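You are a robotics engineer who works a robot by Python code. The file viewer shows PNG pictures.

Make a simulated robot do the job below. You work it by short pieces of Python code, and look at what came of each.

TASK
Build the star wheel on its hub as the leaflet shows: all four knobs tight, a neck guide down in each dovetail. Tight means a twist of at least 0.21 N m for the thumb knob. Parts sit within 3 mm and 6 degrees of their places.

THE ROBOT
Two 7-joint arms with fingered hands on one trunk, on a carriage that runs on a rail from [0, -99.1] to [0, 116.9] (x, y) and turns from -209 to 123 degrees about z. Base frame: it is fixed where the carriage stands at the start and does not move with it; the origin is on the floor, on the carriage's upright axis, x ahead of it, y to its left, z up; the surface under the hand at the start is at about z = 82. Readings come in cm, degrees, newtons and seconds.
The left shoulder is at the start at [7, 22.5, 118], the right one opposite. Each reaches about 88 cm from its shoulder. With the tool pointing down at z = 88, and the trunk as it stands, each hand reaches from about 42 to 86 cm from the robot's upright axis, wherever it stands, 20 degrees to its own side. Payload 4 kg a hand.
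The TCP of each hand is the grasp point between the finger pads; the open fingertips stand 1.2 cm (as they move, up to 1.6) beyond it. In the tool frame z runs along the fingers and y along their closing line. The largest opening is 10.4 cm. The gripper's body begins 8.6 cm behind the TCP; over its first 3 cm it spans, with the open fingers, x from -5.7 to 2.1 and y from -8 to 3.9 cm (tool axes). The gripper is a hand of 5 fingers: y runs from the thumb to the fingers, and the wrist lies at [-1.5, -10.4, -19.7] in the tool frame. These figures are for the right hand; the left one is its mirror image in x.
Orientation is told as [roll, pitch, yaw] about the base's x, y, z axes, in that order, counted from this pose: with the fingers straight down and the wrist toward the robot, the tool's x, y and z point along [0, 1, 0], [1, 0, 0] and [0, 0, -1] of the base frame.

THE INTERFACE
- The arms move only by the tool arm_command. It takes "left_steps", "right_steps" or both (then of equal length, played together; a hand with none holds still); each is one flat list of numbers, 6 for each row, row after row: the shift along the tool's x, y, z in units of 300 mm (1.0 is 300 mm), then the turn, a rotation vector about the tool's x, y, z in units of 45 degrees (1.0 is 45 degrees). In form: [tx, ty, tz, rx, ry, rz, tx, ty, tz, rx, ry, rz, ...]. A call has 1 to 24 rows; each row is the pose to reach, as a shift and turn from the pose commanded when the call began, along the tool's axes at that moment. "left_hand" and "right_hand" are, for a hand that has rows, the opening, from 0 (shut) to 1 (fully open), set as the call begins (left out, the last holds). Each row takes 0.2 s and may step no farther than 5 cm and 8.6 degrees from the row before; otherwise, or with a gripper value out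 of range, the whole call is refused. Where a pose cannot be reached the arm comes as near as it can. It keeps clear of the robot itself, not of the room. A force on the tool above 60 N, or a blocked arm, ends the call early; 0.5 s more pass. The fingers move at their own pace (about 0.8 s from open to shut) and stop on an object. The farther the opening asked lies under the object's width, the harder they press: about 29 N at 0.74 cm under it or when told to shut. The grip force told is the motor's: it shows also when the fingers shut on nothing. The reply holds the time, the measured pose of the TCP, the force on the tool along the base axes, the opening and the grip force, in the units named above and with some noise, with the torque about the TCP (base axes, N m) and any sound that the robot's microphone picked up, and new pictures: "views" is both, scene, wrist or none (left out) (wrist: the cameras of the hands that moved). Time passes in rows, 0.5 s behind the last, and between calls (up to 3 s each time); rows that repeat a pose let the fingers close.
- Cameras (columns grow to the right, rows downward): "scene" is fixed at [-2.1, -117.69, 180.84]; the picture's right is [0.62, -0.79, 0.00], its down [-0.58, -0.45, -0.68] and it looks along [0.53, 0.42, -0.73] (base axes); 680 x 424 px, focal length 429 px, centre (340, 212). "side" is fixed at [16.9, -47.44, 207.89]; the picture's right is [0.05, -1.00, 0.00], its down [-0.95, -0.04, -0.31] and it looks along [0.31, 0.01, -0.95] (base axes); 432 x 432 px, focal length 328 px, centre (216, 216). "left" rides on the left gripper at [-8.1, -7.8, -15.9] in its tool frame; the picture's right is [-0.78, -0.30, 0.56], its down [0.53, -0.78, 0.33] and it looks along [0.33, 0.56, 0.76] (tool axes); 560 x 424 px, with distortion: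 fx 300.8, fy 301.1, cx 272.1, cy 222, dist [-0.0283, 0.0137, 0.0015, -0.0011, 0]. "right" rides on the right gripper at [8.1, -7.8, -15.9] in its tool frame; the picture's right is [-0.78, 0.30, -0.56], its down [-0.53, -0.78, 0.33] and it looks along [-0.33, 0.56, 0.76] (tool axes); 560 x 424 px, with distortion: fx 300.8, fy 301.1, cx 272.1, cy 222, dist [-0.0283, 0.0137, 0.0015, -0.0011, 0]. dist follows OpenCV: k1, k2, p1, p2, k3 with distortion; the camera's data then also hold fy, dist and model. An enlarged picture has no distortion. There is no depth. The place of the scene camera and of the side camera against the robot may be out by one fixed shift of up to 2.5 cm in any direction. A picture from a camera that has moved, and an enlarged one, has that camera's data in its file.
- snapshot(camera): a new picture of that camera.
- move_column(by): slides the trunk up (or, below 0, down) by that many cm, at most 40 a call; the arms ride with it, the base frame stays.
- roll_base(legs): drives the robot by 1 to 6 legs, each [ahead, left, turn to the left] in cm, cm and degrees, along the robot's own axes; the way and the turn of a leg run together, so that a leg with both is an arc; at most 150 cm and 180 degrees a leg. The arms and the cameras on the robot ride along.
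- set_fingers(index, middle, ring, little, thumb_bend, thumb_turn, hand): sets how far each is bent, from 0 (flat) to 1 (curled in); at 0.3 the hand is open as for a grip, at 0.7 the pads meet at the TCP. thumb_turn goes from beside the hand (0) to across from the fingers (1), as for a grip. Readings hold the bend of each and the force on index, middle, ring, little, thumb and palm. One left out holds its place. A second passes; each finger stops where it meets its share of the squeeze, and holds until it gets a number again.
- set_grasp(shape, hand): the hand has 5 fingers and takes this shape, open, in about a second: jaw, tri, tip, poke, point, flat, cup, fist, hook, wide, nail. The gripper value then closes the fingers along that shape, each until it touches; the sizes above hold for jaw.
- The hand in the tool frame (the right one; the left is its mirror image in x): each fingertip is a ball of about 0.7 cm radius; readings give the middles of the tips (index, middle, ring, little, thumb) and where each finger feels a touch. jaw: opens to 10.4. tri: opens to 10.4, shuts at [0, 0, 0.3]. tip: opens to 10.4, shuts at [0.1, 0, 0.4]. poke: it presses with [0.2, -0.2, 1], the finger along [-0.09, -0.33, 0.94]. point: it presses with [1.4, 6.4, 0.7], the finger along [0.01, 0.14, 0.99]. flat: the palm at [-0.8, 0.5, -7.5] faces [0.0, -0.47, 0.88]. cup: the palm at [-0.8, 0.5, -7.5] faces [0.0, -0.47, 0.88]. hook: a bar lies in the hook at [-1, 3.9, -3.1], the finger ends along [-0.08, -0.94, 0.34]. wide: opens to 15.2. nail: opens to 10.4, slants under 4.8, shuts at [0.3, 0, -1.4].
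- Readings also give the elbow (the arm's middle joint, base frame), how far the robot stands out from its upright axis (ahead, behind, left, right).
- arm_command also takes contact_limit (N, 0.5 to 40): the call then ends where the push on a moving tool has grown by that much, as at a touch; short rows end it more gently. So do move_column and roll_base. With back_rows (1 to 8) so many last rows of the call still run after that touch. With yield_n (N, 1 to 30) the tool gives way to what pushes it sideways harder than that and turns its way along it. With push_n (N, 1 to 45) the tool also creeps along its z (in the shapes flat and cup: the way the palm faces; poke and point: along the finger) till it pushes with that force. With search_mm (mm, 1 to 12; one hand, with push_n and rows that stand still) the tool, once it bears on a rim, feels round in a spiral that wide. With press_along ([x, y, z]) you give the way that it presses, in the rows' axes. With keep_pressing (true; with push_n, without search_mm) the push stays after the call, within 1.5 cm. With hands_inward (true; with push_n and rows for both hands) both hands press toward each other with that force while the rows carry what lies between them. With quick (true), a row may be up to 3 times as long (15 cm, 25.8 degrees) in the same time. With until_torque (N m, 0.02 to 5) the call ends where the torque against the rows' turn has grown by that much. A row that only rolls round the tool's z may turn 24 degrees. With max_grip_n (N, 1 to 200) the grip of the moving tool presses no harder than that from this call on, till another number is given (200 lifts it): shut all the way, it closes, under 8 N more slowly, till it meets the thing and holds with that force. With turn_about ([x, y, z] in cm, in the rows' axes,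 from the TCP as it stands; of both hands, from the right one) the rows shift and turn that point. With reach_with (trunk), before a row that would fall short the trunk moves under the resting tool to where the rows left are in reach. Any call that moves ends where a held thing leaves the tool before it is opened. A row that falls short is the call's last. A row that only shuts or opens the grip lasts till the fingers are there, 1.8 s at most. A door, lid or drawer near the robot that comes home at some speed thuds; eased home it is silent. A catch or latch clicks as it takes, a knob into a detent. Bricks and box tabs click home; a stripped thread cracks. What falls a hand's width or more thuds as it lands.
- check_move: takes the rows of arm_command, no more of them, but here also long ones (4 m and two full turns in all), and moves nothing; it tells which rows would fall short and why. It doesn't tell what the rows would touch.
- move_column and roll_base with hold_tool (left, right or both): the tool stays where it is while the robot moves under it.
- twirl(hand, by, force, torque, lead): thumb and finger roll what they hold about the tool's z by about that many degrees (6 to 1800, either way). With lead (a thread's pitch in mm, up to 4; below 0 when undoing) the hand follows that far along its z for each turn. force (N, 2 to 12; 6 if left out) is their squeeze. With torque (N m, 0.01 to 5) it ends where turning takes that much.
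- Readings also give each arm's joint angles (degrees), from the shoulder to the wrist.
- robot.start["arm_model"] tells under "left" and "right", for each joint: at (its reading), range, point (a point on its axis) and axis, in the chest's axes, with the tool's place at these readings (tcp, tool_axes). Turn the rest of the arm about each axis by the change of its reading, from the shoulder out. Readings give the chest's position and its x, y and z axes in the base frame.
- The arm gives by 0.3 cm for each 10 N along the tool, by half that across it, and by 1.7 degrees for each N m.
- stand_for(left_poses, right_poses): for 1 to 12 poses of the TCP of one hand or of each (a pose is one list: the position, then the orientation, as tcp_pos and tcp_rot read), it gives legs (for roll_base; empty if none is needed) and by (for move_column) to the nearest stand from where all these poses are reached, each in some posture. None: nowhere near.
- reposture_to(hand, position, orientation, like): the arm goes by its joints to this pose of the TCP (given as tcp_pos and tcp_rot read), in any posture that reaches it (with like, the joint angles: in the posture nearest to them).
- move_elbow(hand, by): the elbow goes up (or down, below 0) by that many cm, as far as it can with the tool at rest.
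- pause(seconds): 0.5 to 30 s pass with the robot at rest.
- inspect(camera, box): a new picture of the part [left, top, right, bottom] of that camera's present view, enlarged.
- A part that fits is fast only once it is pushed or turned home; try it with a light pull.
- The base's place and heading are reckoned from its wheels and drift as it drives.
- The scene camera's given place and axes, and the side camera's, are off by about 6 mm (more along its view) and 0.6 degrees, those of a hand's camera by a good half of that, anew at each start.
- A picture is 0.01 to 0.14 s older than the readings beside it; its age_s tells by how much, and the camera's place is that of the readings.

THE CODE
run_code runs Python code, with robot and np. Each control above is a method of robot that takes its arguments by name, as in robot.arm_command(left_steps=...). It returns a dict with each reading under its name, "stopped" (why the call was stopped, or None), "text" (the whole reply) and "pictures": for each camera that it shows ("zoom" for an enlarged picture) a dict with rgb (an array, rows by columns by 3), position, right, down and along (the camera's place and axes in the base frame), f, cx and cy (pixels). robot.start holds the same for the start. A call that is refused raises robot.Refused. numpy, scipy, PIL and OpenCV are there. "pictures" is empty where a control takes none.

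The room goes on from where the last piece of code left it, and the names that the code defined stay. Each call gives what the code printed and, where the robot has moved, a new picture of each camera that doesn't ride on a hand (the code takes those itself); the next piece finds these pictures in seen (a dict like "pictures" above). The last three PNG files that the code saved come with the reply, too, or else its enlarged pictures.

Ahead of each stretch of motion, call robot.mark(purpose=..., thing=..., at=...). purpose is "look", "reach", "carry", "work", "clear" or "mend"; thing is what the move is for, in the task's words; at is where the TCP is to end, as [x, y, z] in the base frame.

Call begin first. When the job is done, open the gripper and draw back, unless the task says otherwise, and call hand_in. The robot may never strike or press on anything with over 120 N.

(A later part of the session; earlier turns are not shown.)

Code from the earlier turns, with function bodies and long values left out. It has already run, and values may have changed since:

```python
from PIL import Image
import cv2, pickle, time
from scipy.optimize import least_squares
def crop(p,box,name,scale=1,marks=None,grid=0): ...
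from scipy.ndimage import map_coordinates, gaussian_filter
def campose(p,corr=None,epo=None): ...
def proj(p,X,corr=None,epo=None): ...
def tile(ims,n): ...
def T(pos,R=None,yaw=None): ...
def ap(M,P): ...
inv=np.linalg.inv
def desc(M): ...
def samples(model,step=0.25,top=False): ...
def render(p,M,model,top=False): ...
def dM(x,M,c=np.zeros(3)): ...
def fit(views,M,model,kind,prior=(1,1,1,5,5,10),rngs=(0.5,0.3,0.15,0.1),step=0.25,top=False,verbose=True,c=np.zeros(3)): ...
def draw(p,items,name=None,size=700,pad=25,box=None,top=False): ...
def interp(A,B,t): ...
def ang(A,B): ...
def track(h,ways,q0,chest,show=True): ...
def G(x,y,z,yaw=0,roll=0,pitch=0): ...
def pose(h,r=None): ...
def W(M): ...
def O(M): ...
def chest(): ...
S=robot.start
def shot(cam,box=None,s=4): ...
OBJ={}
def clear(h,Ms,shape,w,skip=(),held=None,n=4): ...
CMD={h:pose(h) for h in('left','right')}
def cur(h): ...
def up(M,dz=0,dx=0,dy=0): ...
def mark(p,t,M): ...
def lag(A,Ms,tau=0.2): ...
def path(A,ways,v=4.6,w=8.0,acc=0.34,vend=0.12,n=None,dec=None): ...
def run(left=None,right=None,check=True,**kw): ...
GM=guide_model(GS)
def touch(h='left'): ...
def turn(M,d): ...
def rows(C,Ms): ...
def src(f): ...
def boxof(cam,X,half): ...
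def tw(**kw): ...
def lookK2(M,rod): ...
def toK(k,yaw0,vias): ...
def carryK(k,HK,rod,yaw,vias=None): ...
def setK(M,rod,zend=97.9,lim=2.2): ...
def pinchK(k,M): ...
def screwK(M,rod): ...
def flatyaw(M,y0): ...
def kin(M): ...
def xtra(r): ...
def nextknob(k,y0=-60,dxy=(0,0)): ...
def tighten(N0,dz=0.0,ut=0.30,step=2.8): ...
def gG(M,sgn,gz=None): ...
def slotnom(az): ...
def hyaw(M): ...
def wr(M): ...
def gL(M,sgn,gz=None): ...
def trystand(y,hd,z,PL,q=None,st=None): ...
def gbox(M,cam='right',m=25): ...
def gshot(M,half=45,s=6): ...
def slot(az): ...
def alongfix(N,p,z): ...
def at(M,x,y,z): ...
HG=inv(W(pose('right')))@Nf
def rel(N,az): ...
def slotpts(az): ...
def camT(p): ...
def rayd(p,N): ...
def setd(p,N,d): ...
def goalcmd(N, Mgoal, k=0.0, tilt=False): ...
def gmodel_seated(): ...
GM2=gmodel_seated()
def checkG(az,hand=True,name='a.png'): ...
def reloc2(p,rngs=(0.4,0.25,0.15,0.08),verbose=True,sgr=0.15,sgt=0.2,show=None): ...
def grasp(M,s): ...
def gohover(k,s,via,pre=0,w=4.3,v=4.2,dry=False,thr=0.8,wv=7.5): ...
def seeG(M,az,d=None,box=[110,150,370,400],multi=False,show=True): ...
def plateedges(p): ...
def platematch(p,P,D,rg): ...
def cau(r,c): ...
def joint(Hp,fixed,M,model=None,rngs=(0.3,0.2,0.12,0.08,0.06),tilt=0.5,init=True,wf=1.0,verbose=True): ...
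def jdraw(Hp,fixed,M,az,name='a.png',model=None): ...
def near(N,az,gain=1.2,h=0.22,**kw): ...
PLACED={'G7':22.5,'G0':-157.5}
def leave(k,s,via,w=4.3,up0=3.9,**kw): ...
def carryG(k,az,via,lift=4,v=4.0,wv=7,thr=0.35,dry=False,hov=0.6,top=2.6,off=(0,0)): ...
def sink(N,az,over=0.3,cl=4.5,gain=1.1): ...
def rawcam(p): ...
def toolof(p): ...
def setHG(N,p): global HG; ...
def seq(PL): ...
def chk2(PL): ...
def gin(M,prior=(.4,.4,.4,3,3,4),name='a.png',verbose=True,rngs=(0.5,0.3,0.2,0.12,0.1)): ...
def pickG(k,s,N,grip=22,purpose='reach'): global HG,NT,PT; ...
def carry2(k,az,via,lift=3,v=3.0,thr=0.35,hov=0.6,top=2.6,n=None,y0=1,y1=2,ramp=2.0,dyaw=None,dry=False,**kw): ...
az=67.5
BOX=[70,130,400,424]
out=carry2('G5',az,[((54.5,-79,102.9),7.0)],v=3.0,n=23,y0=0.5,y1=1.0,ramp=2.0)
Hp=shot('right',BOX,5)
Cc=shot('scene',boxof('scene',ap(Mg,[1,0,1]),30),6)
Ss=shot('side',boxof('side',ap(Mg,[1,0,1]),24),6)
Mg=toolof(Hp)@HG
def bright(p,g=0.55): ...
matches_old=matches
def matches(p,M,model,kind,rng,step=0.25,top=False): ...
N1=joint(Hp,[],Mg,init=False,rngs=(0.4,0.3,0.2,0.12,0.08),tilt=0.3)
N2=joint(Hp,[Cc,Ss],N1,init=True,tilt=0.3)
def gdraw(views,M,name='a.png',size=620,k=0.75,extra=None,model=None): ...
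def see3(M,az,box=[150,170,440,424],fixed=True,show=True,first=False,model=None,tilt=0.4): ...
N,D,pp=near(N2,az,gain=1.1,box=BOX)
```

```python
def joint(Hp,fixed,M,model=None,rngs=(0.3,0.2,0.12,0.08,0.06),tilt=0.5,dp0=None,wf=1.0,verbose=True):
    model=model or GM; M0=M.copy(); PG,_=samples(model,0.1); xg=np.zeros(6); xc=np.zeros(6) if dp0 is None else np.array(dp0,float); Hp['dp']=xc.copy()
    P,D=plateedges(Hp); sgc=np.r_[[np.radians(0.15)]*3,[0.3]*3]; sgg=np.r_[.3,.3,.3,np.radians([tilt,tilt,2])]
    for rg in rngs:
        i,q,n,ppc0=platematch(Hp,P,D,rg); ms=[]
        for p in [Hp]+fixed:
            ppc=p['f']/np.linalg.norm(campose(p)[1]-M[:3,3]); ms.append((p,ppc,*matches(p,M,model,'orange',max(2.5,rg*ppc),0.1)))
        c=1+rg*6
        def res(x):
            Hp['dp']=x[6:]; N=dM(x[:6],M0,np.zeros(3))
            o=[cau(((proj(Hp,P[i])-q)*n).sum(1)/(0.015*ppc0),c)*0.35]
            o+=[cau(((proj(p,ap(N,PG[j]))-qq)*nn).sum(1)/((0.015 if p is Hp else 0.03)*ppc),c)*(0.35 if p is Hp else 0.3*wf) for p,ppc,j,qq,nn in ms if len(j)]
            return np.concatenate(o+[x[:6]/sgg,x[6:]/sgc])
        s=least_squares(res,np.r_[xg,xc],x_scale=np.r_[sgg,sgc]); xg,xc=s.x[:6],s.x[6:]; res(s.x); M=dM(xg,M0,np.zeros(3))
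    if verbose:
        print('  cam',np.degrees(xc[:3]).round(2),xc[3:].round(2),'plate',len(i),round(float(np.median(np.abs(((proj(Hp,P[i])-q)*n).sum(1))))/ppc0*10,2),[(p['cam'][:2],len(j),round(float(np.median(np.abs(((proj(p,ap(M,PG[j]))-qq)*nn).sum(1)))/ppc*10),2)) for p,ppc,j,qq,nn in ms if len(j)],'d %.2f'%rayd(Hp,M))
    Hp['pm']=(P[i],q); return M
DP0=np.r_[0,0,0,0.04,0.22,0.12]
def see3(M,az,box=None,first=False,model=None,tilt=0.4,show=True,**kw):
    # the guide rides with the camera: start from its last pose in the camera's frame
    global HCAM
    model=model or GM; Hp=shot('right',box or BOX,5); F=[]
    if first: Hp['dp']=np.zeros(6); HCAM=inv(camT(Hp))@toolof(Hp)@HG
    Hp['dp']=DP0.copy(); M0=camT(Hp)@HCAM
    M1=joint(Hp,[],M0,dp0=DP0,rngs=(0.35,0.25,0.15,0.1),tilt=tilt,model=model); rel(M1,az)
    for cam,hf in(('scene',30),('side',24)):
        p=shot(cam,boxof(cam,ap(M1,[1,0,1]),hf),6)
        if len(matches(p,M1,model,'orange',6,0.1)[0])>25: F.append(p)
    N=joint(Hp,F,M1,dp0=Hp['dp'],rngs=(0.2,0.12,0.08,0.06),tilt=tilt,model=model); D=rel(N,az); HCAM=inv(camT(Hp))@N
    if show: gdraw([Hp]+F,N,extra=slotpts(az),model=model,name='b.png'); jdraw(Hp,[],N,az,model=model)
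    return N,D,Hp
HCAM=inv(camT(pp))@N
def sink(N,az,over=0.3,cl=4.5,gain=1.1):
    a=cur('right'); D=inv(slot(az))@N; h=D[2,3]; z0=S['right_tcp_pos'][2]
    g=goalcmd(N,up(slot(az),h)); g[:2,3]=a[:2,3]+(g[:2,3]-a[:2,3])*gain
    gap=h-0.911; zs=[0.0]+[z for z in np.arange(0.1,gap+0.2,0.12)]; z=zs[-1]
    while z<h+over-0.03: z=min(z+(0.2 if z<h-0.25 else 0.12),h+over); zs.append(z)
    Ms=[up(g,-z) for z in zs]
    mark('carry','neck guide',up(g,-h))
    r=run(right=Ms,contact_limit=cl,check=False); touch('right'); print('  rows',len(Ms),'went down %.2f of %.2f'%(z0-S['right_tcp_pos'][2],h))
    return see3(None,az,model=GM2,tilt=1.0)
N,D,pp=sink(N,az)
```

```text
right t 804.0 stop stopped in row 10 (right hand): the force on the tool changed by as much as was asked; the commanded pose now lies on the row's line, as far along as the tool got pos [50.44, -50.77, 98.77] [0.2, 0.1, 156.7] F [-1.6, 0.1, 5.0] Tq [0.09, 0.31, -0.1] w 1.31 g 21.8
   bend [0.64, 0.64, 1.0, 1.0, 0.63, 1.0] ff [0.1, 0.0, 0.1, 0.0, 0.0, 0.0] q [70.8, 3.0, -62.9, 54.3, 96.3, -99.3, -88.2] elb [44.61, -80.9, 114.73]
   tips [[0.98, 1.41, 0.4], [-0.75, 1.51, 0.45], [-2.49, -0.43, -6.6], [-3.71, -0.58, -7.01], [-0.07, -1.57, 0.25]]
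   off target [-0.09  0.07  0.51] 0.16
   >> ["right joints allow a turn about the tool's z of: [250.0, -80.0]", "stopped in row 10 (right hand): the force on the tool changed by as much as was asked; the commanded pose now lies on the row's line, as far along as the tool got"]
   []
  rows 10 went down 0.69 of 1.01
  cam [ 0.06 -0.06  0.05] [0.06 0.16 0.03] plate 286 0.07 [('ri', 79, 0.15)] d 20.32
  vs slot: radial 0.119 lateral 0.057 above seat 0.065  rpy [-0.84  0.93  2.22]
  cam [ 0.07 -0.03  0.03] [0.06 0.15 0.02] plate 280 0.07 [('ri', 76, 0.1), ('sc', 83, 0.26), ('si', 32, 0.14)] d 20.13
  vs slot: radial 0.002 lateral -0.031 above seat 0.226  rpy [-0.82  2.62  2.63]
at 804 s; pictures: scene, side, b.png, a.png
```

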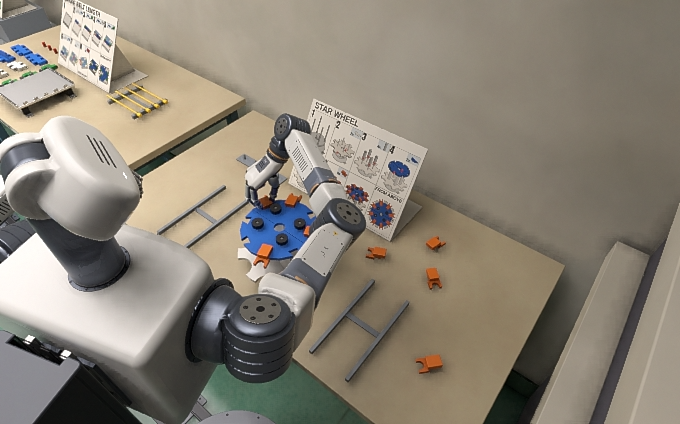

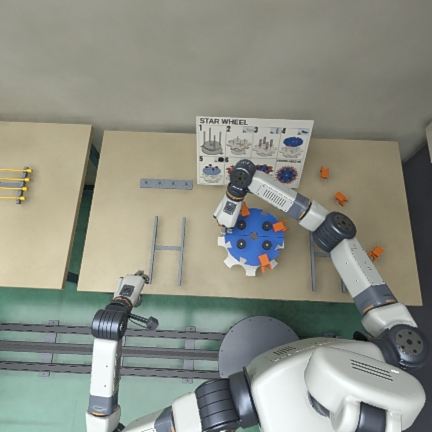

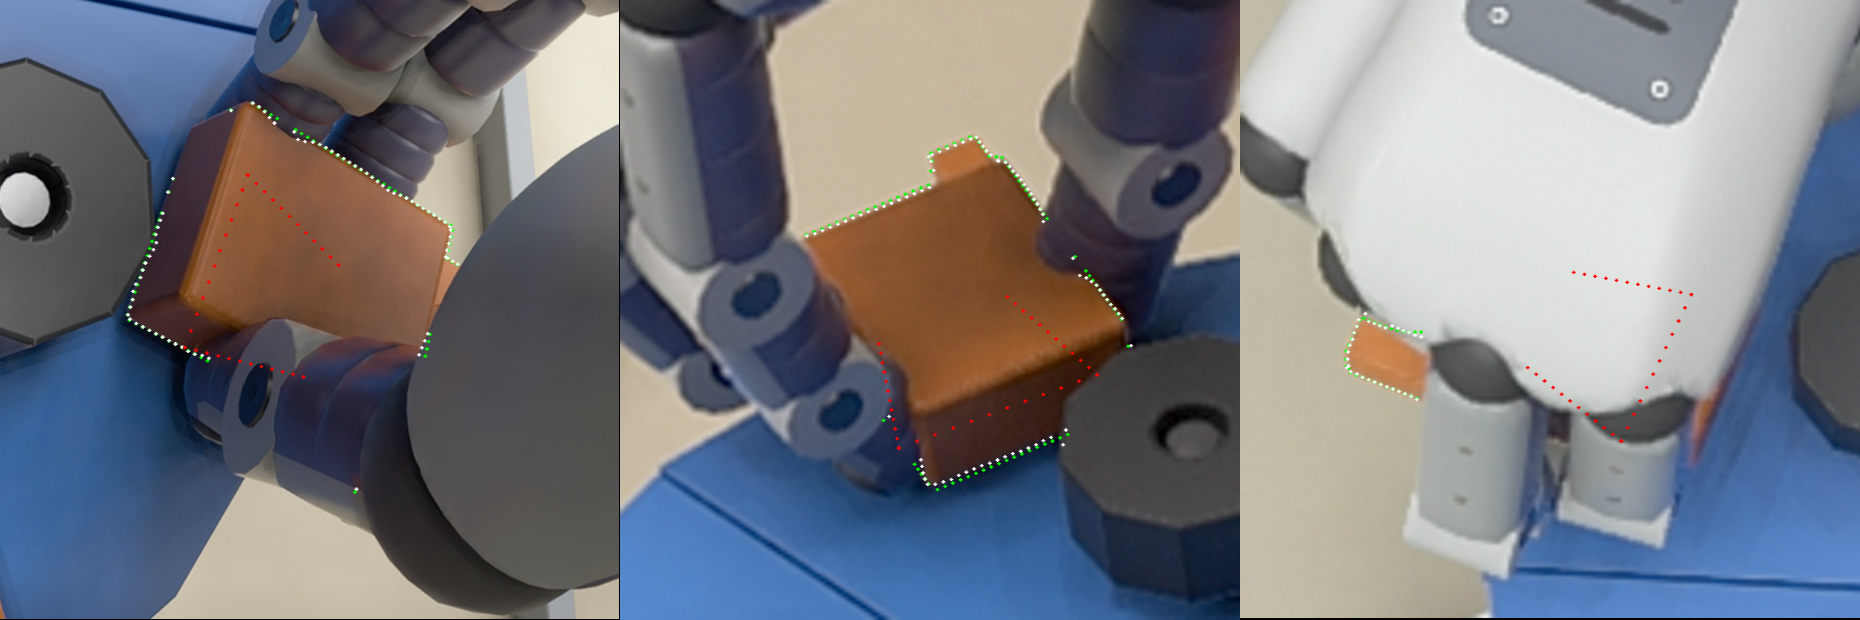

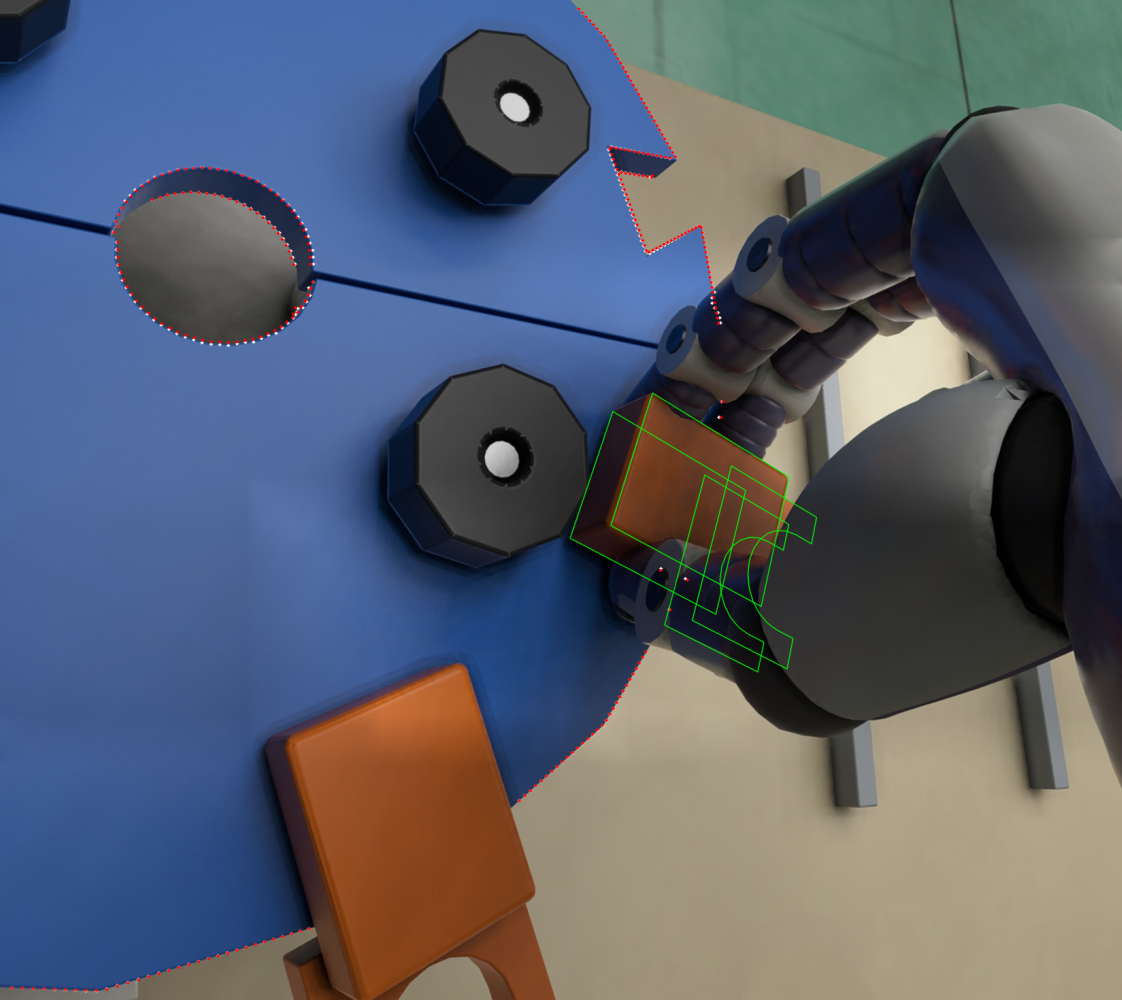

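```python
a=cur('right'); z0=S['right_tcp_pos'][2]; mark('work','neck guide',up(a,-0.25))
r=run(right=[a,a,up(a,-0.1),up(a,-0.2),up(a,-0.3),up(a,-0.38)],rw=0.0,max_grip_n=10,contact_limit=6,check=False); touch('right')
N,D,pp=see3(None,az,model=GM2,tilt=1.5)
```

```text
right t 805.2 stop stopped in row 2 (right hand): the force on the tool changed by as much as was asked; the commanded pose now lies on the row's line, as far along as the tool got pos [50.53, -50.73, 98.75] [0.1, 0.1, 156.7] F [0.3, 0.6, 0.5] Tq [-0.04, -0.04, -0.03] w 1.17 g 12.7
   bend [0.64, 0.64, 1.0, 1.0, 0.66, 1.0] ff [7.1, 6.4, 0.0, 0.0, 12.7, 0.0] q [70.8, 3.1, -62.8, 54.4, 96.3, -99.3, -88.1] elb [44.61, -80.9, 114.73]
   tips [[0.88, 1.4, 0.51], [-0.86, 1.45, 0.39], [-2.49, -0.43, -6.6], [-3.71, -0.58, -7.01], [-0.12, -1.73, 0.46]]
   off target [0.09 0.04 0.36] 0.1
   >> ["right joints allow a turn about the tool's z of: [250.0, -80.0]", "stopped in row 2 (right hand): the force on the tool changed by as much as was asked; the commanded pose now lies on the row's line, as far along as the tool got"]
   ['right_touch: [[0.9, 1.19, 0.47], [-0.89, 1.31, 0.52], -, -, [-0.15, -1.52, 0.32]]']
  cam [ 0.05 -0.03  0.06] [0.06 0.16 0.03] plate 277 0.07 [('ri', 66, 0.07)] d 20.23
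  vs slot: radial -0.014 lateral 0.005 above seat 0.122  rpy [0.05 2.51 3.02]
  cam [ 0.05 -0.02  0.05] [0.06 0.17 0.03] plate 280 0.07 [('ri', 63, 0.07), ('sc', 85, 0.23), ('si', 34, 0.29)] d 20.16
  vs slot: radial -0.021 lateral -0.033 above seat 0.174  rpy [-0.24  2.15  2.61]
at 805 s; pictures: scene, side, b.png, a.png
```

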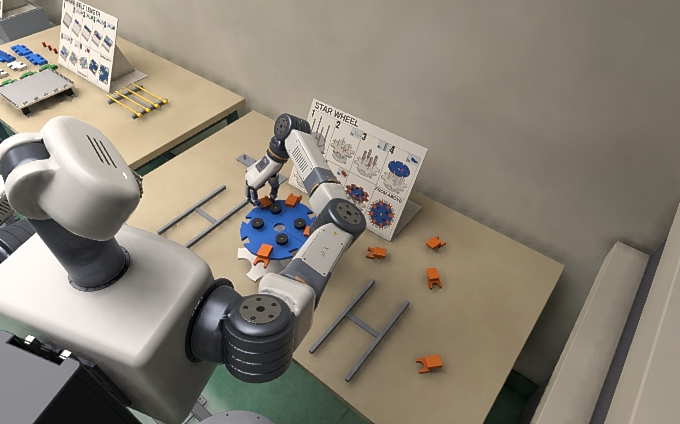

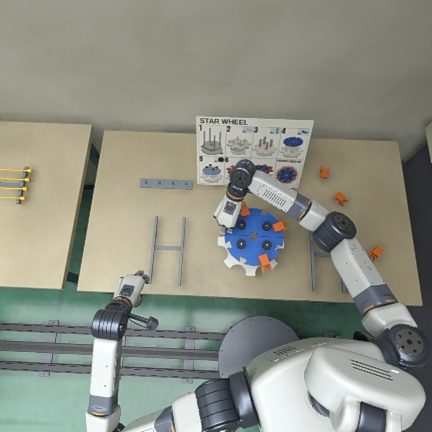

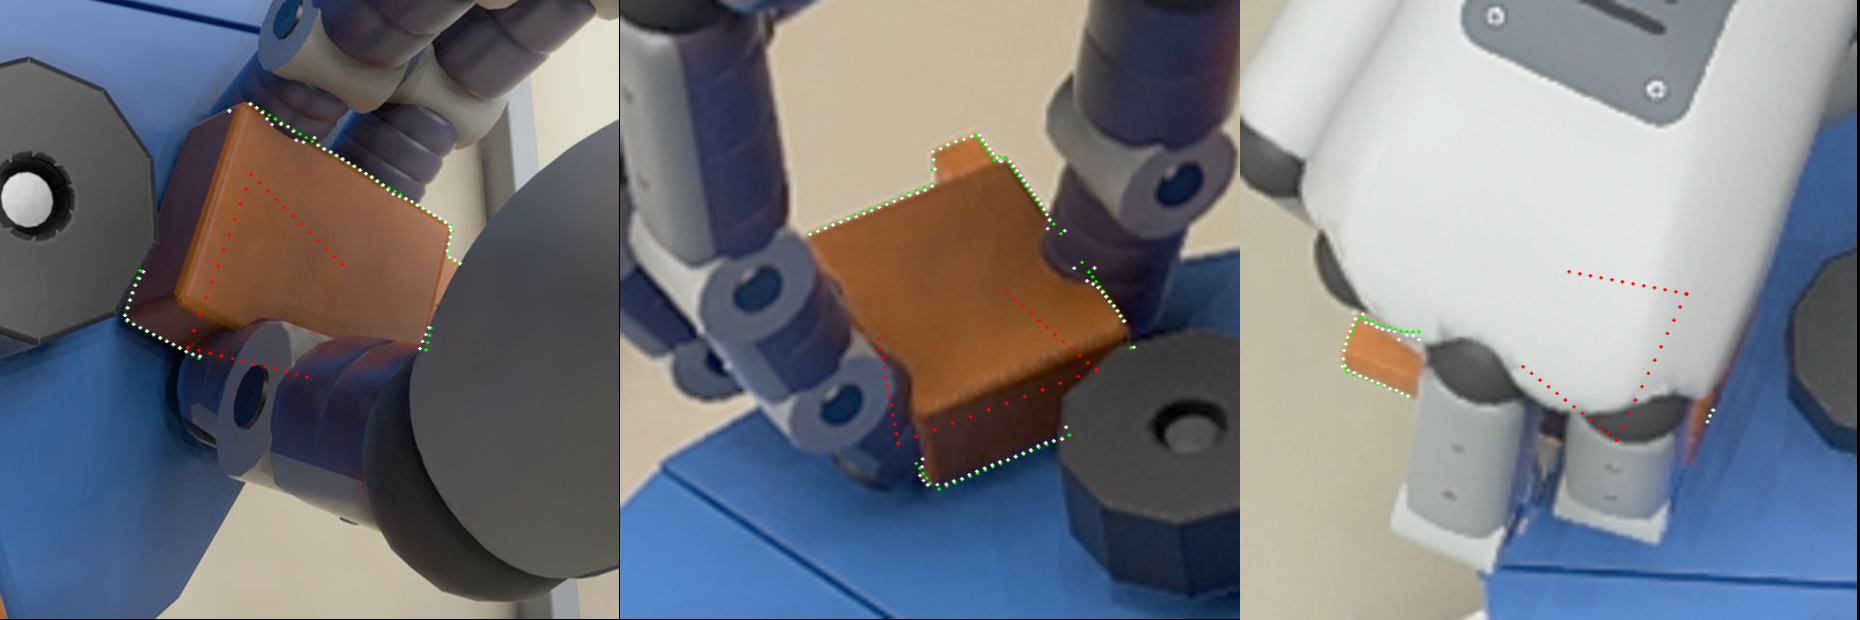

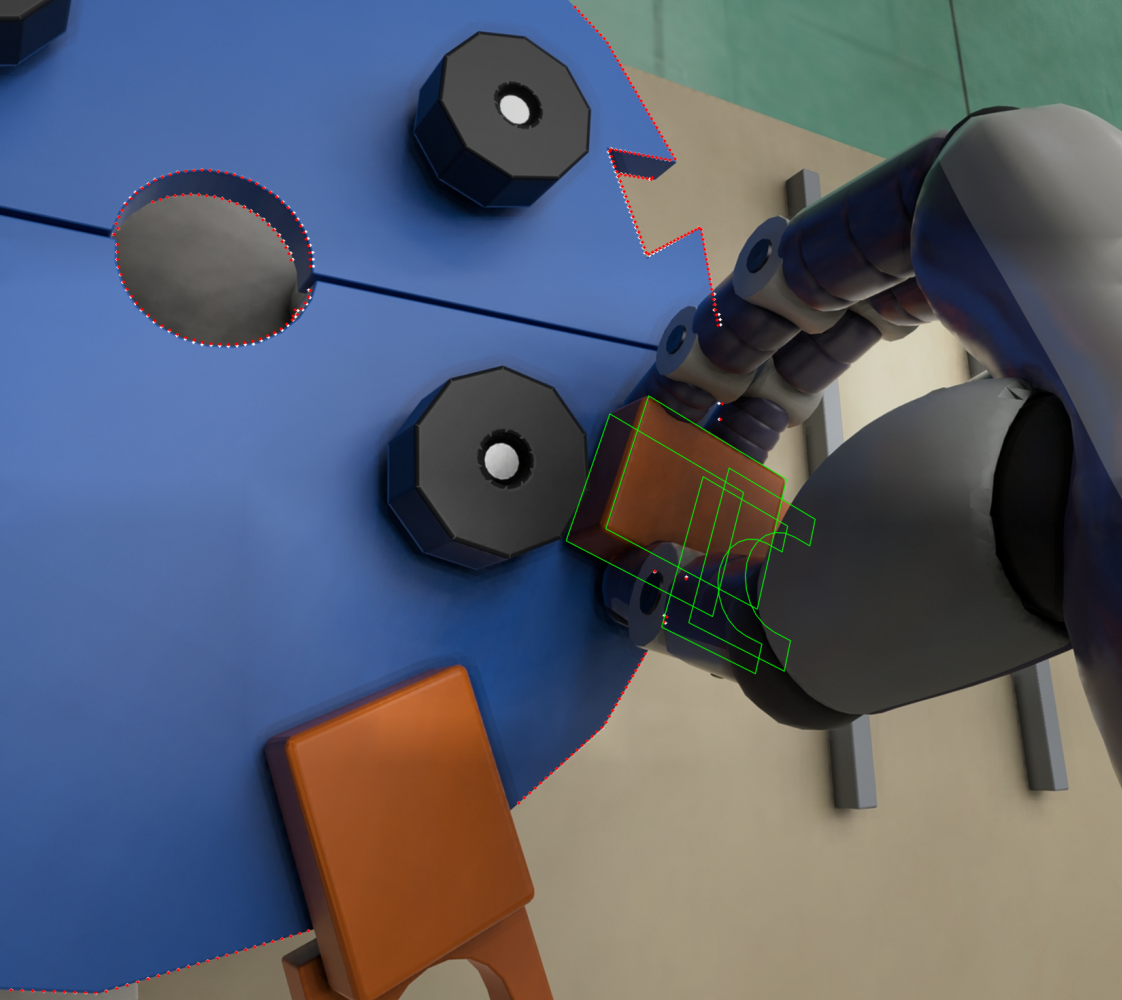

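```python
a=cur('right'); mark('work','neck guide',up(a,-0.25))
r=run(right=[up(a,-0.1),up(a,-0.2),up(a,-0.27)],check=False); touch('right')
N,D,pp=see3(None,az,model=GM2,tilt=1.5)
```

```text
right t 806.2 stop None pos [50.39, -50.65, 98.91] [0.1, -0.1, 156.8] F [-0.6, 0.5, 2.4] Tq [-0.04, -0.19, -0.01] w 1.1 g 9.6
   bend [0.64, 0.64, 1.0, 1.0, 0.66, 1.0] ff [5.5, 4.3, 0.0, 0.1, 10.8, 0.1] q [70.7, 2.9, -62.8, 54.2, 96.4, -99.4, -88.3] elb [44.4, -80.67, 114.73]
   tips [[0.9, 1.33, 0.47], [-0.88, 1.42, 0.5], [-2.49, -0.43, -6.6], [-3.71, -0.58, -7.01], [-0.07, -1.75, 0.43]]
   off target [-0.14  0.08  0.43] 0.22
   >> ["right joints allow a turn about the tool's z of: [250.0, -80.0]"]
   ['right_touch: [[1.06, 1.1, 0.45], [-1.13, 1.22, 0.76], -, -, [-0.09, -1.58, 0.42]]']
  cam [ 0.04 -0.02 -0.01] [0.03 0.17 0.11] plate 275 0.09 [('ri', 64, 0.07)] d 20.30
  vs slot: radial -0.019 lateral -0.007 above seat -0.014  rpy [-0.    2.24  3.3 ]
  cam [ 0.03 -0.02 -0.02] [0.03 0.16 0.11] plate 272 0.08 [('ri', 56, 0.1), ('sc', 90, 0.22), ('si', 32, 0.17)] d 20.24
  vs slot: radial -0.005 lateral -0.047 above seat 0.027  rpy [-0.7   1.06  2.62]
at 807 s; pictures: scene, side, b.png, a.png
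```

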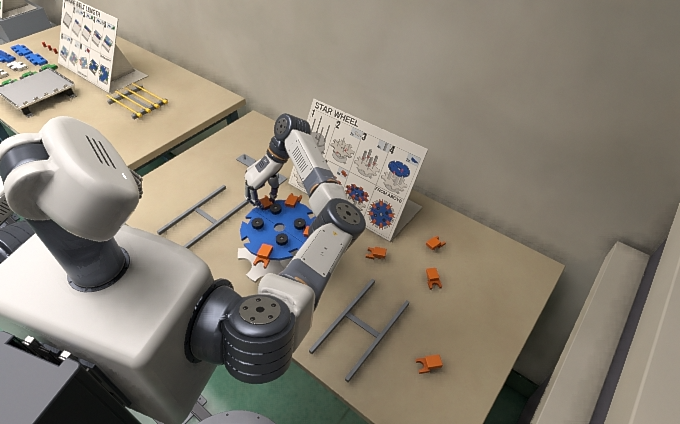

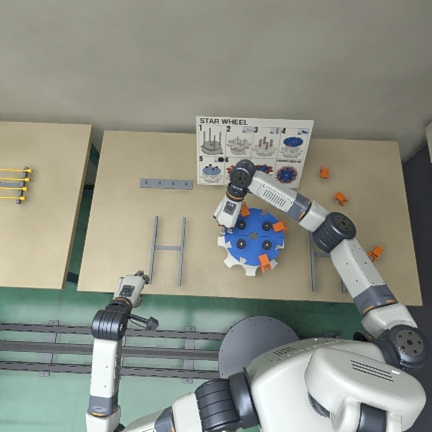

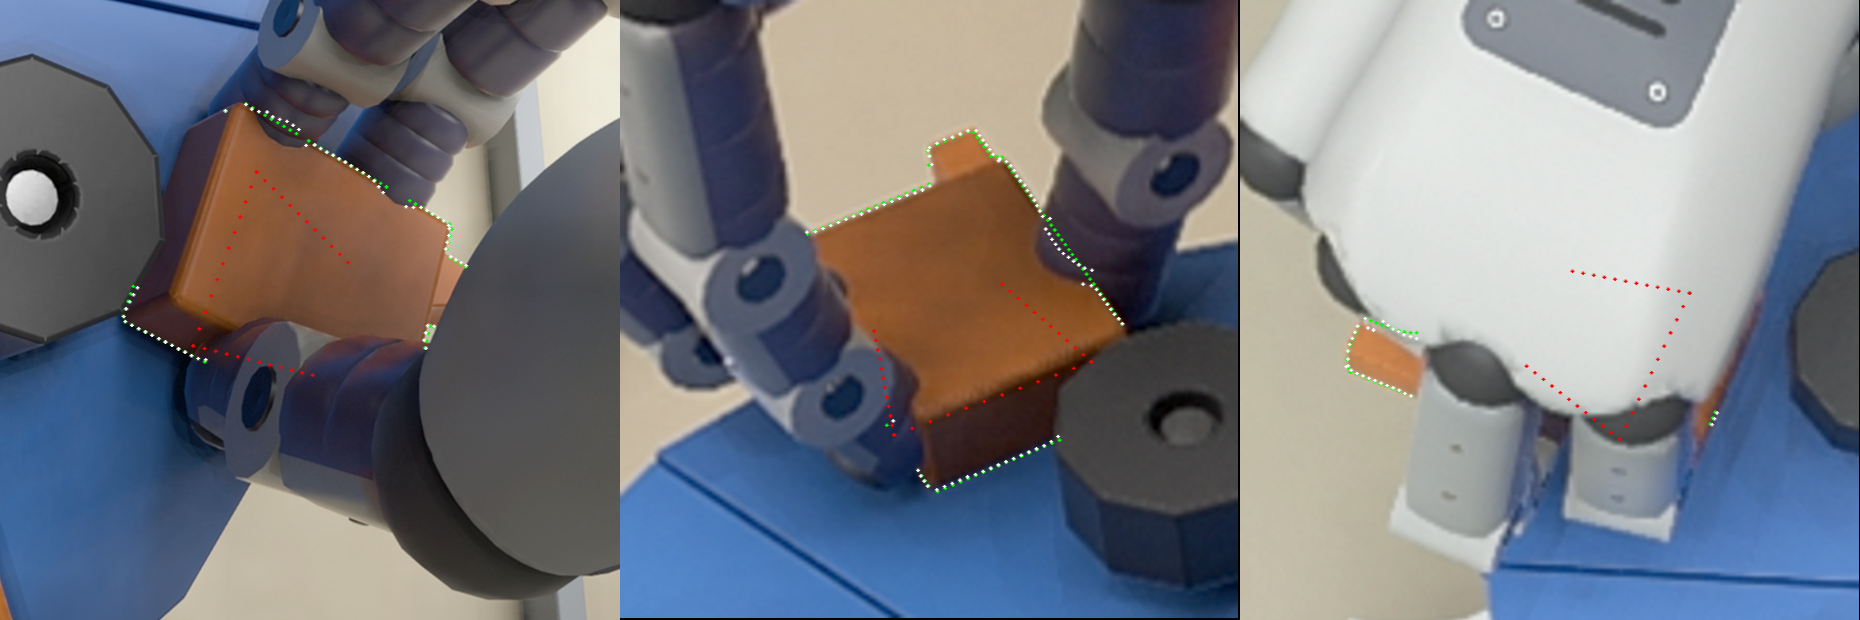

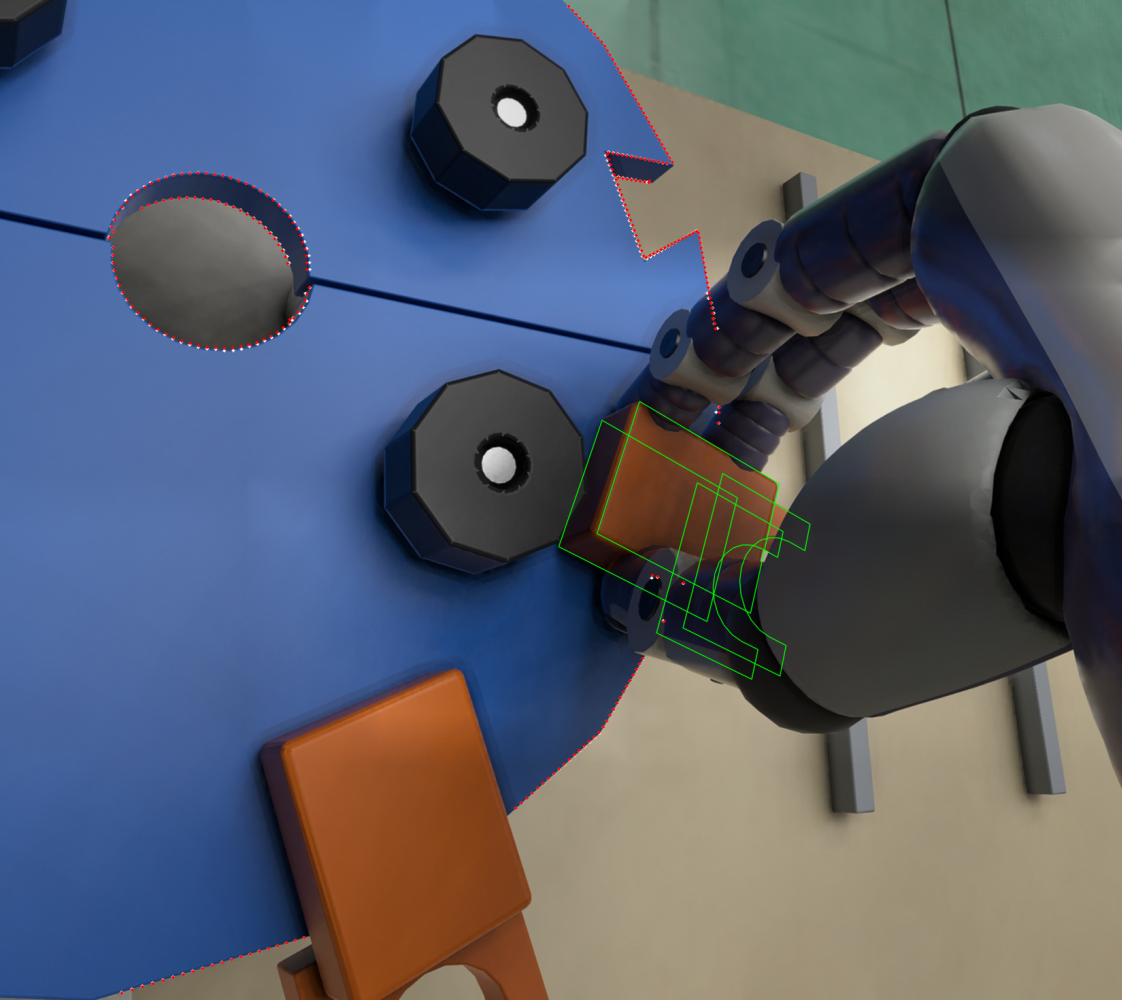

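```python
CMD['right']=O(up(a,-0.15))
OBJ['G5']=slot(az); PLACED['G5']=az
def leave(k,s,via,w=4.3,up0=4.0,v=4.2,n=None,y0=3,y1=1.5,thr=0.35,dry=False):
    a=cur('right'); hov=up(grasp(OBJ[k],s),3.3); A=T(a[:3,3])
    P=path(A,[(up(A,up0),1.6)]+[(T(list(xyz)),b) for xyz,b in via]+[T(hov[:3,3])],v=v,w=8,acc=0.3,dec=0.2,n=n); n=len(P)
    d=(hyaw(hov)-hyaw(a)+180)%360-180; t=np.arange(n)+0.5; wt=np.clip(np.minimum((t-y0+1)/2,(n-y1-t)/2),0,1); c=np.cumsum(wt)/wt.sum()
    Ms=[a,a]+[turn(T(P[i][:3,3],interp(a,G(0,0,0,hyaw(a)),min(1,(i+1)/n*1.5))[:3,:3]),d*c[i]) for i in range(n)]+[hov]
    st=max(ang(x,y) for x,y in zip(Ms[:-1],Ms[1:]))
    c=clear('right',lag(a,Ms)[7:],'tri',w,n=4,skip=('B1','B2','rodNR','rodNL','rodFR','rodFL'))+clear('right',lag(a,Ms)[12:],'tri',w,n=1); print(len(Ms),'max turn %.1f'%st,c)
    if dry or min(x[0] for x in c)<thr or st>8.55 or len(Ms)>24: print('not run'); print([desc(M)[[0,1,2]].round(1).tolist()+[round(hyaw(M))] for M in Ms]); return None
    t=robot.check_move(right_steps=rows(CMD['right'],[O(M) for M in (Ms[::2]+[hov,grasp(OBJ[k],s)])]))['text']
    if not t.startswith('every row'): print(t); return None
    mark('reach','neck guide',hov); r=run(right=Ms,rw=(w-0.1)/10.4,check=False)
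    p=gshot(OBJ[k],half=56); N=fit([p],OBJ[k],GM,'orange',prior=(.5,.5,.4,.1,.1,4),rngs=(0.7,0.4,0.25,0.15,0.1),step=0.1)
    print('  vs map',(N[:3,3]-OBJ[k][:3,3]).round(2),'tool by picture',toolof(p)[:3,3].round(2),'by reading',W(pose('right'))[:3,3].round(2)); draw(p,[(N,GM)],'a.png',size=640,pad=90); return N
def placed(name='c.png'):
    V=[shot('scene',boxof('scene',[47,-59,97.5],54),6),shot('side',boxof('side',[47,-59,97.5],42),6)]; o={}
    for k,az in PLACED.items():
        M=slot(az); U=[p for p in V if len(matches(p,M,GM2,'orange',8,0.1)[0])>50]
        if not U: print(k,'hidden'); continue
        N=fit(U,M,GM2,'orange',prior=(.3,.3,.3,2,2,3),rngs=(0.3,0.2,0.12,0.08),step=0.1,verbose=False); print(k,az,len(U),end=''); rel(N,az); o[k]=N
    Image.fromarray(tile([crop(V[0],[0,0,648,648],None,1.3),crop(V[1],[0,0,504,504],None,1.67)],2)).save(name); return o
N=leave('G6',-1,[((48.5,-84,102.5),10.0)],n=19)
if N is not None: o=placed()
```

```text
22 max turn 8.1 [(1.35, 'G5', 0, [-1.0, 2.8, 0.4]), (1.6, 'K3', 1, [-0.0, -2.8, 0.2]), (2.09, 'K2', 7, [-0.0, -2.8, 0.2]), (2.19, 'G7', 2, [-0.0, -2.8, 0.2]), (2.07, 'K3', 0, [-1.0, 2.8, 0.4])]
right t 812.6 stop None pos [46.97, -108.54, 87.36] [0.0, -0.3, 47.1] F [-0.6, -0.2, -1.0] Tq [0.01, 0.01, -0.01] w 4.22 g 0.0
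   bend [0.54, 0.54, 0.95, 0.96, 0.54, 1.0] ff [0.1, 0.0, 0.1, 0.0, 0.0, 0.0] q [44.7, 104.4, -90.5, 108.0, 142.6, -17.0, -74.5] elb [19.81, -124.33, 130.33]
   tips [[0.88, 2.81, 0.45], [-0.88, 2.79, 0.37], [-2.49, -0.71, -5.58], [-3.66, -0.78, -6.25], [-0.02, -2.93, 0.28]]
   off target [-0.01 -0.07 -0.13] 0.31
   >> ["right joints allow a turn about the tool's z of: [50.0, -160.0]"]
[  46.51 -108.62   82.14   -0.04   -0.03  137.1 ] [('ri', 163, 0.05)]
  vs map [-0.14 -0.24 -0.03] tool by picture [  46.84 -108.6    87.33] by reading [  46.83 -108.62   87.36]
G7 22.5 2  vs slot: radial 0.012 lateral -0.020 above seat 0.016  rpy [ 0.48  0.96 -0.51]
G0 -157.5 2  vs slot: radial -0.029 lateral -0.019 above seat -0.002  rpy [-0.01  0.59 -0.84]
G1 -67.5 2  vs slot: radial -0.116 lateral -0.140 above seat 0.017  rpy [-0.38  0.59 -0.66]
G5 67.5 2  vs slot: radial -0.007 lateral 0.021 above seat 0.026  rpy [ 0.28  0.67 -0.4 ]
at 813 s; pictures: scene, side, a.png, c.png
```

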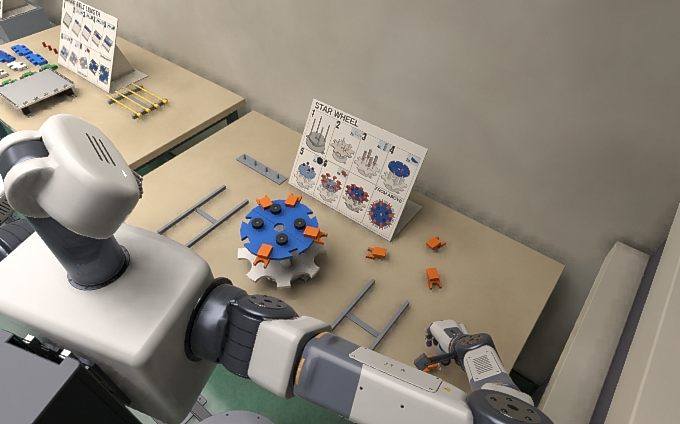

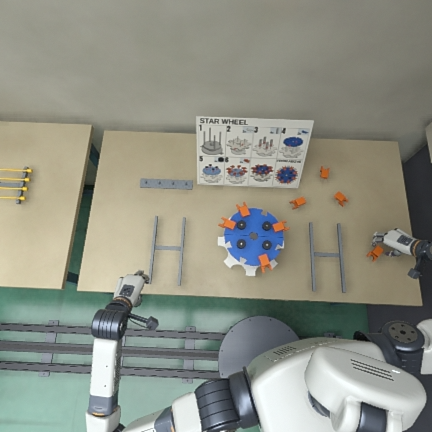

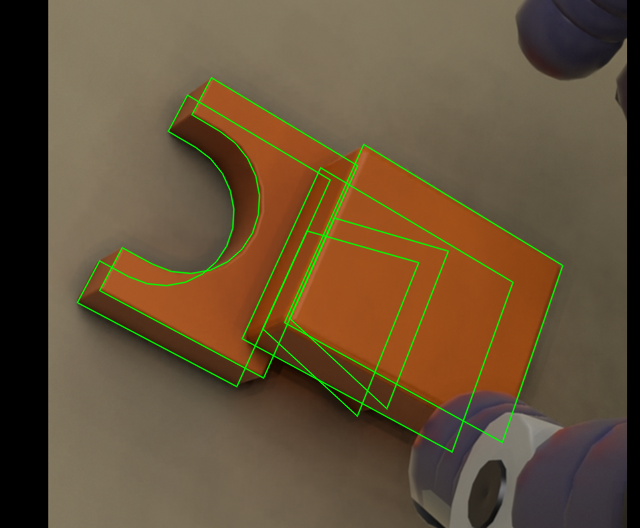

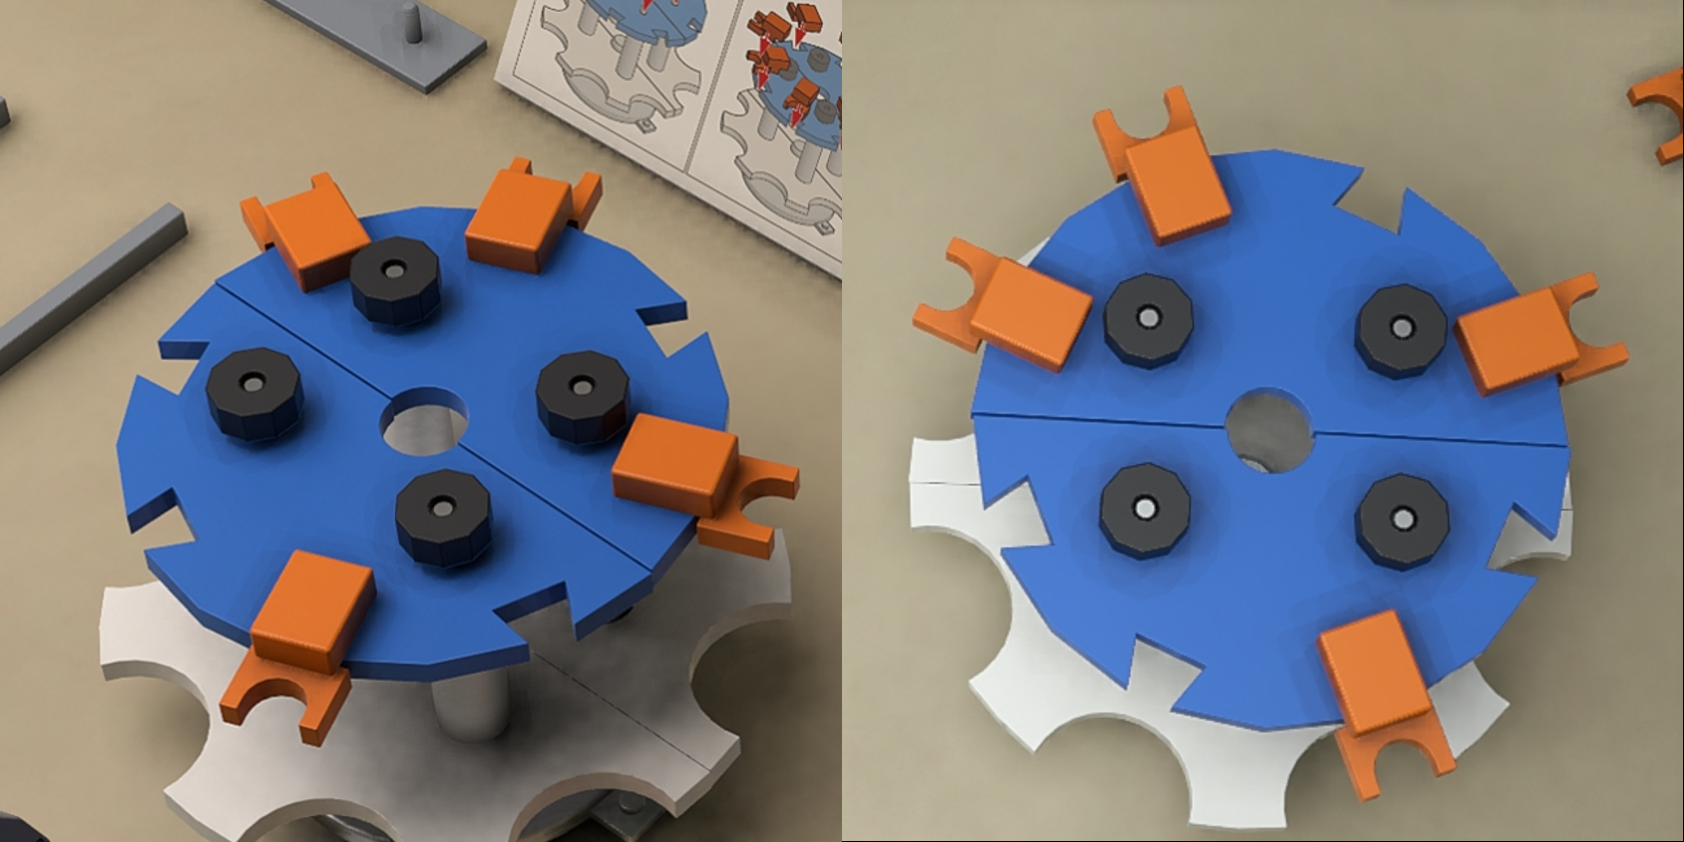

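```python
N3=pickG('G6',-1,N,grip=20)
az=157.5
if N3 is not None:
    tgt=up(slot(az),1.5)@inv(HG); track('right',[O(up(cur('right'),4)),O(at(interp(cur('right'),tgt,0.5),44,-86,103)),O(up(tgt,2.6)),O(tgt)],S['right_joint angles'],chest())
```

```text
>> ["right joints allow a turn about the tool's z of: [40.0, -160.0]"]
  at [46.7, -108.85, 84.15] [0.2, 0.3, 47.0] [0.9, 0.1, 0.6] None
[  46.52 -108.62   82.25   -0.03   -0.01  137.07] [('ri', 176, 0.04)]
  in tool [0.23 0.2  1.95]
  err [-0.02  0.2  -0.07]
right t 816.1 stop None pos [46.69, -108.81, 84.16] [0.2, 0.3, 47.0] F [-0.5, -0.3, 0.3] Tq [-0.01, -0.01, -0.02] w 2.1 g 20.0
   bend [0.61, 0.62, 1.0, 1.0, 0.61, 1.0] ff [9.1, 9.5, 0.0, 0.0, 18.7, 0.0] q [48.8, 100.8, -97.9, 104.7, 147.6, -15.1, -81.4] elb [20.71, -124.41, 128.18]
   tips [[0.89, 1.85, 0.35], [-0.89, 1.84, 0.34], [-2.55, -0.59, -6.39], [-3.63, -0.58, -6.85], [-0.05, -1.93, 0.3]]
   off target [-0.1  -0.07 -0.02] 0.26
   >> ["right joints allow a turn about the tool's z of: [40.0, -160.0]"]
   ['right_touch: [[0.91, 1.44, 0.37], [-0.87, 1.42, 0.42], -, -, [0.05, -1.37, 0.42]]']
[  46.4  -108.76   82.28    0.63   -0.29  136.95] [('ri', 158, 0.04)]
  in tool [ 0.19 -0.    1.93]
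  free d 19.68  table d 19.85
  HG [ 0.19 -0.    1.93]
[  46.76 -108.76   88.18    0.12    0.17   47.07] [  61.  106. -102.  108.  129.  -21.  -63.] err 0.0 elbow [  18. -125.  129.]
[ 44.11 -85.93 103.     0.04   0.25  56.93] [ 49.  94. -57. 139.  80. -47.  11.] err 0.0 elbow [  24. -123.  127.]
[ 38.77 -55.46 102.67  -0.01   0.33  66.79] [ 71.  28. -77. 125.  52. -76.  45.] err 0.0 elbow [ 46. -95. 116.]
[ 38.77 -55.46 100.07  -0.01   0.33  66.79] [ 70.  29. -81. 124.  49. -73.  46.] err 0.0 elbow [ 46. -96. 115.]
at 816 s; pictures: scene, side, a.png
```

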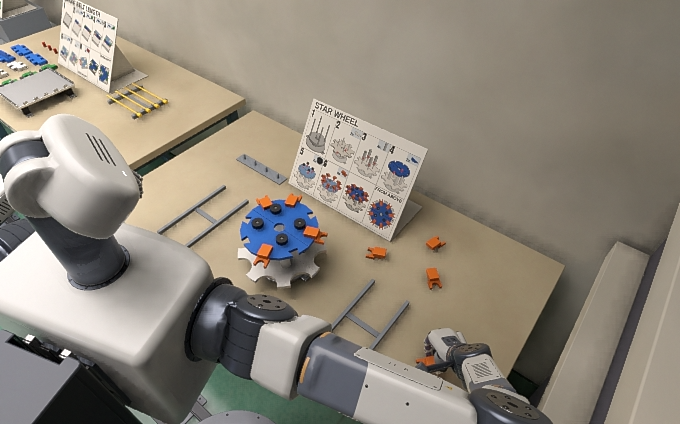

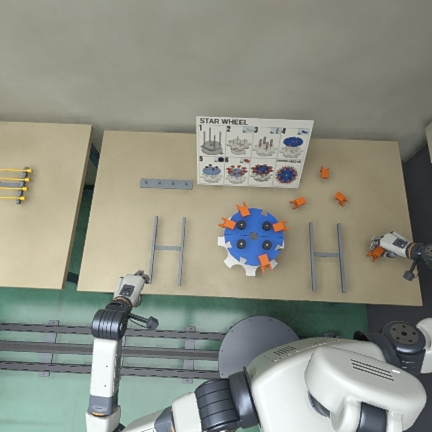

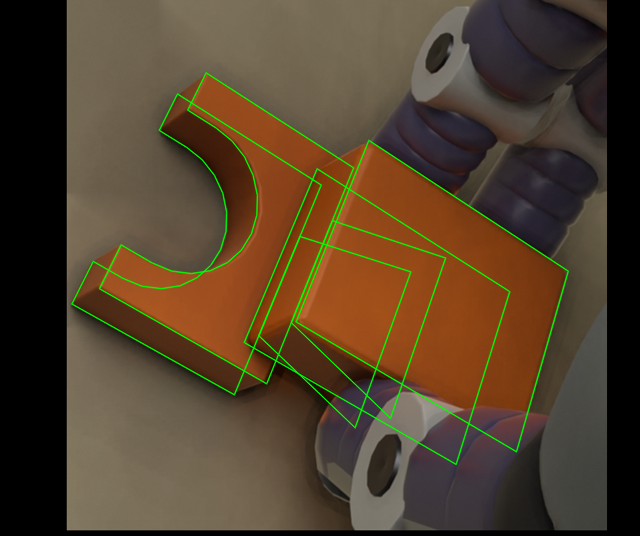

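```python
BOX=[150,150,450,424]
out=carry2('G6',az,[((50,-81,102.8),11.0)],v=3.3,top=2.6,lift=2.5)
```

```text
24 max turn 1.0 [(0.67, 'B1', 44, [0.1, -1.1, 1.9]), (0.93, 'K4', 43, [-1.0, 2.2, 0.4]), (1.35, 'K1', 27, [1.9, 1.7, 1.9]), (1.56, 'rodNR', 29, [-0.4, 0.8, 1.9]), (1.84, 'G0', 32, [1.9, -1.7, 1.9])]
right t 821.4 stop None pos [38.76, -55.42, 100.01] [-0.1, 0.0, 66.8] F [-0.2, 0.1, -0.3] Tq [0.0, 0.0, 0.0] w 2.13 g 19.7
   bend [0.61, 0.62, 1.0, 1.0, 0.61, 1.0] ff [9.1, 9.5, 0.0, 0.0, 18.5, 0.0] q [47.4, 20.5, -57.9, 124.4, 40.4, -89.7, 29.9] elb [40.37, -93.15, 103.9]
   tips [[0.89, 1.85, 0.35], [-0.89, 1.84, 0.34], [-2.42, -0.36, -6.62], [-3.61, -0.6, -7.09], [-0.05, -1.93, 0.3]]
   off target [-0.01  0.04 -0.07] 0.1
   >> ["right joints allow a turn about the tool's z of: [40.0, -210.0]"]
   ['right_touch: [[0.93, 1.41, 0.4], [-0.9, 1.41, 0.44], -, -, [-0.01, -1.54, 0.35]]']
  cam [-0.1   0.05 -0.  ] [-0.05  0.11  0.13] plate 199 0.09 [('ri', 180, 0.05)] d 19.71
  vs slot: radial 0.115 lateral -0.212 above seat 1.472  rpy [ 0.03  0.44 -0.02]
  cam [-0.15 -0.15 -0.08] [-0.07  0.16  0.01] plate 193 0.1 [('ri', 178, 0.07), ('sc', 164, 0.12), ('si', 257, 0.28)] d 19.79
  vs slot: radial 0.041 lateral -0.281 above seat 1.318  rpy [ 0.11  0.83 -0.06]
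at 821 s; pictures: scene, side, b.png, a.png
```

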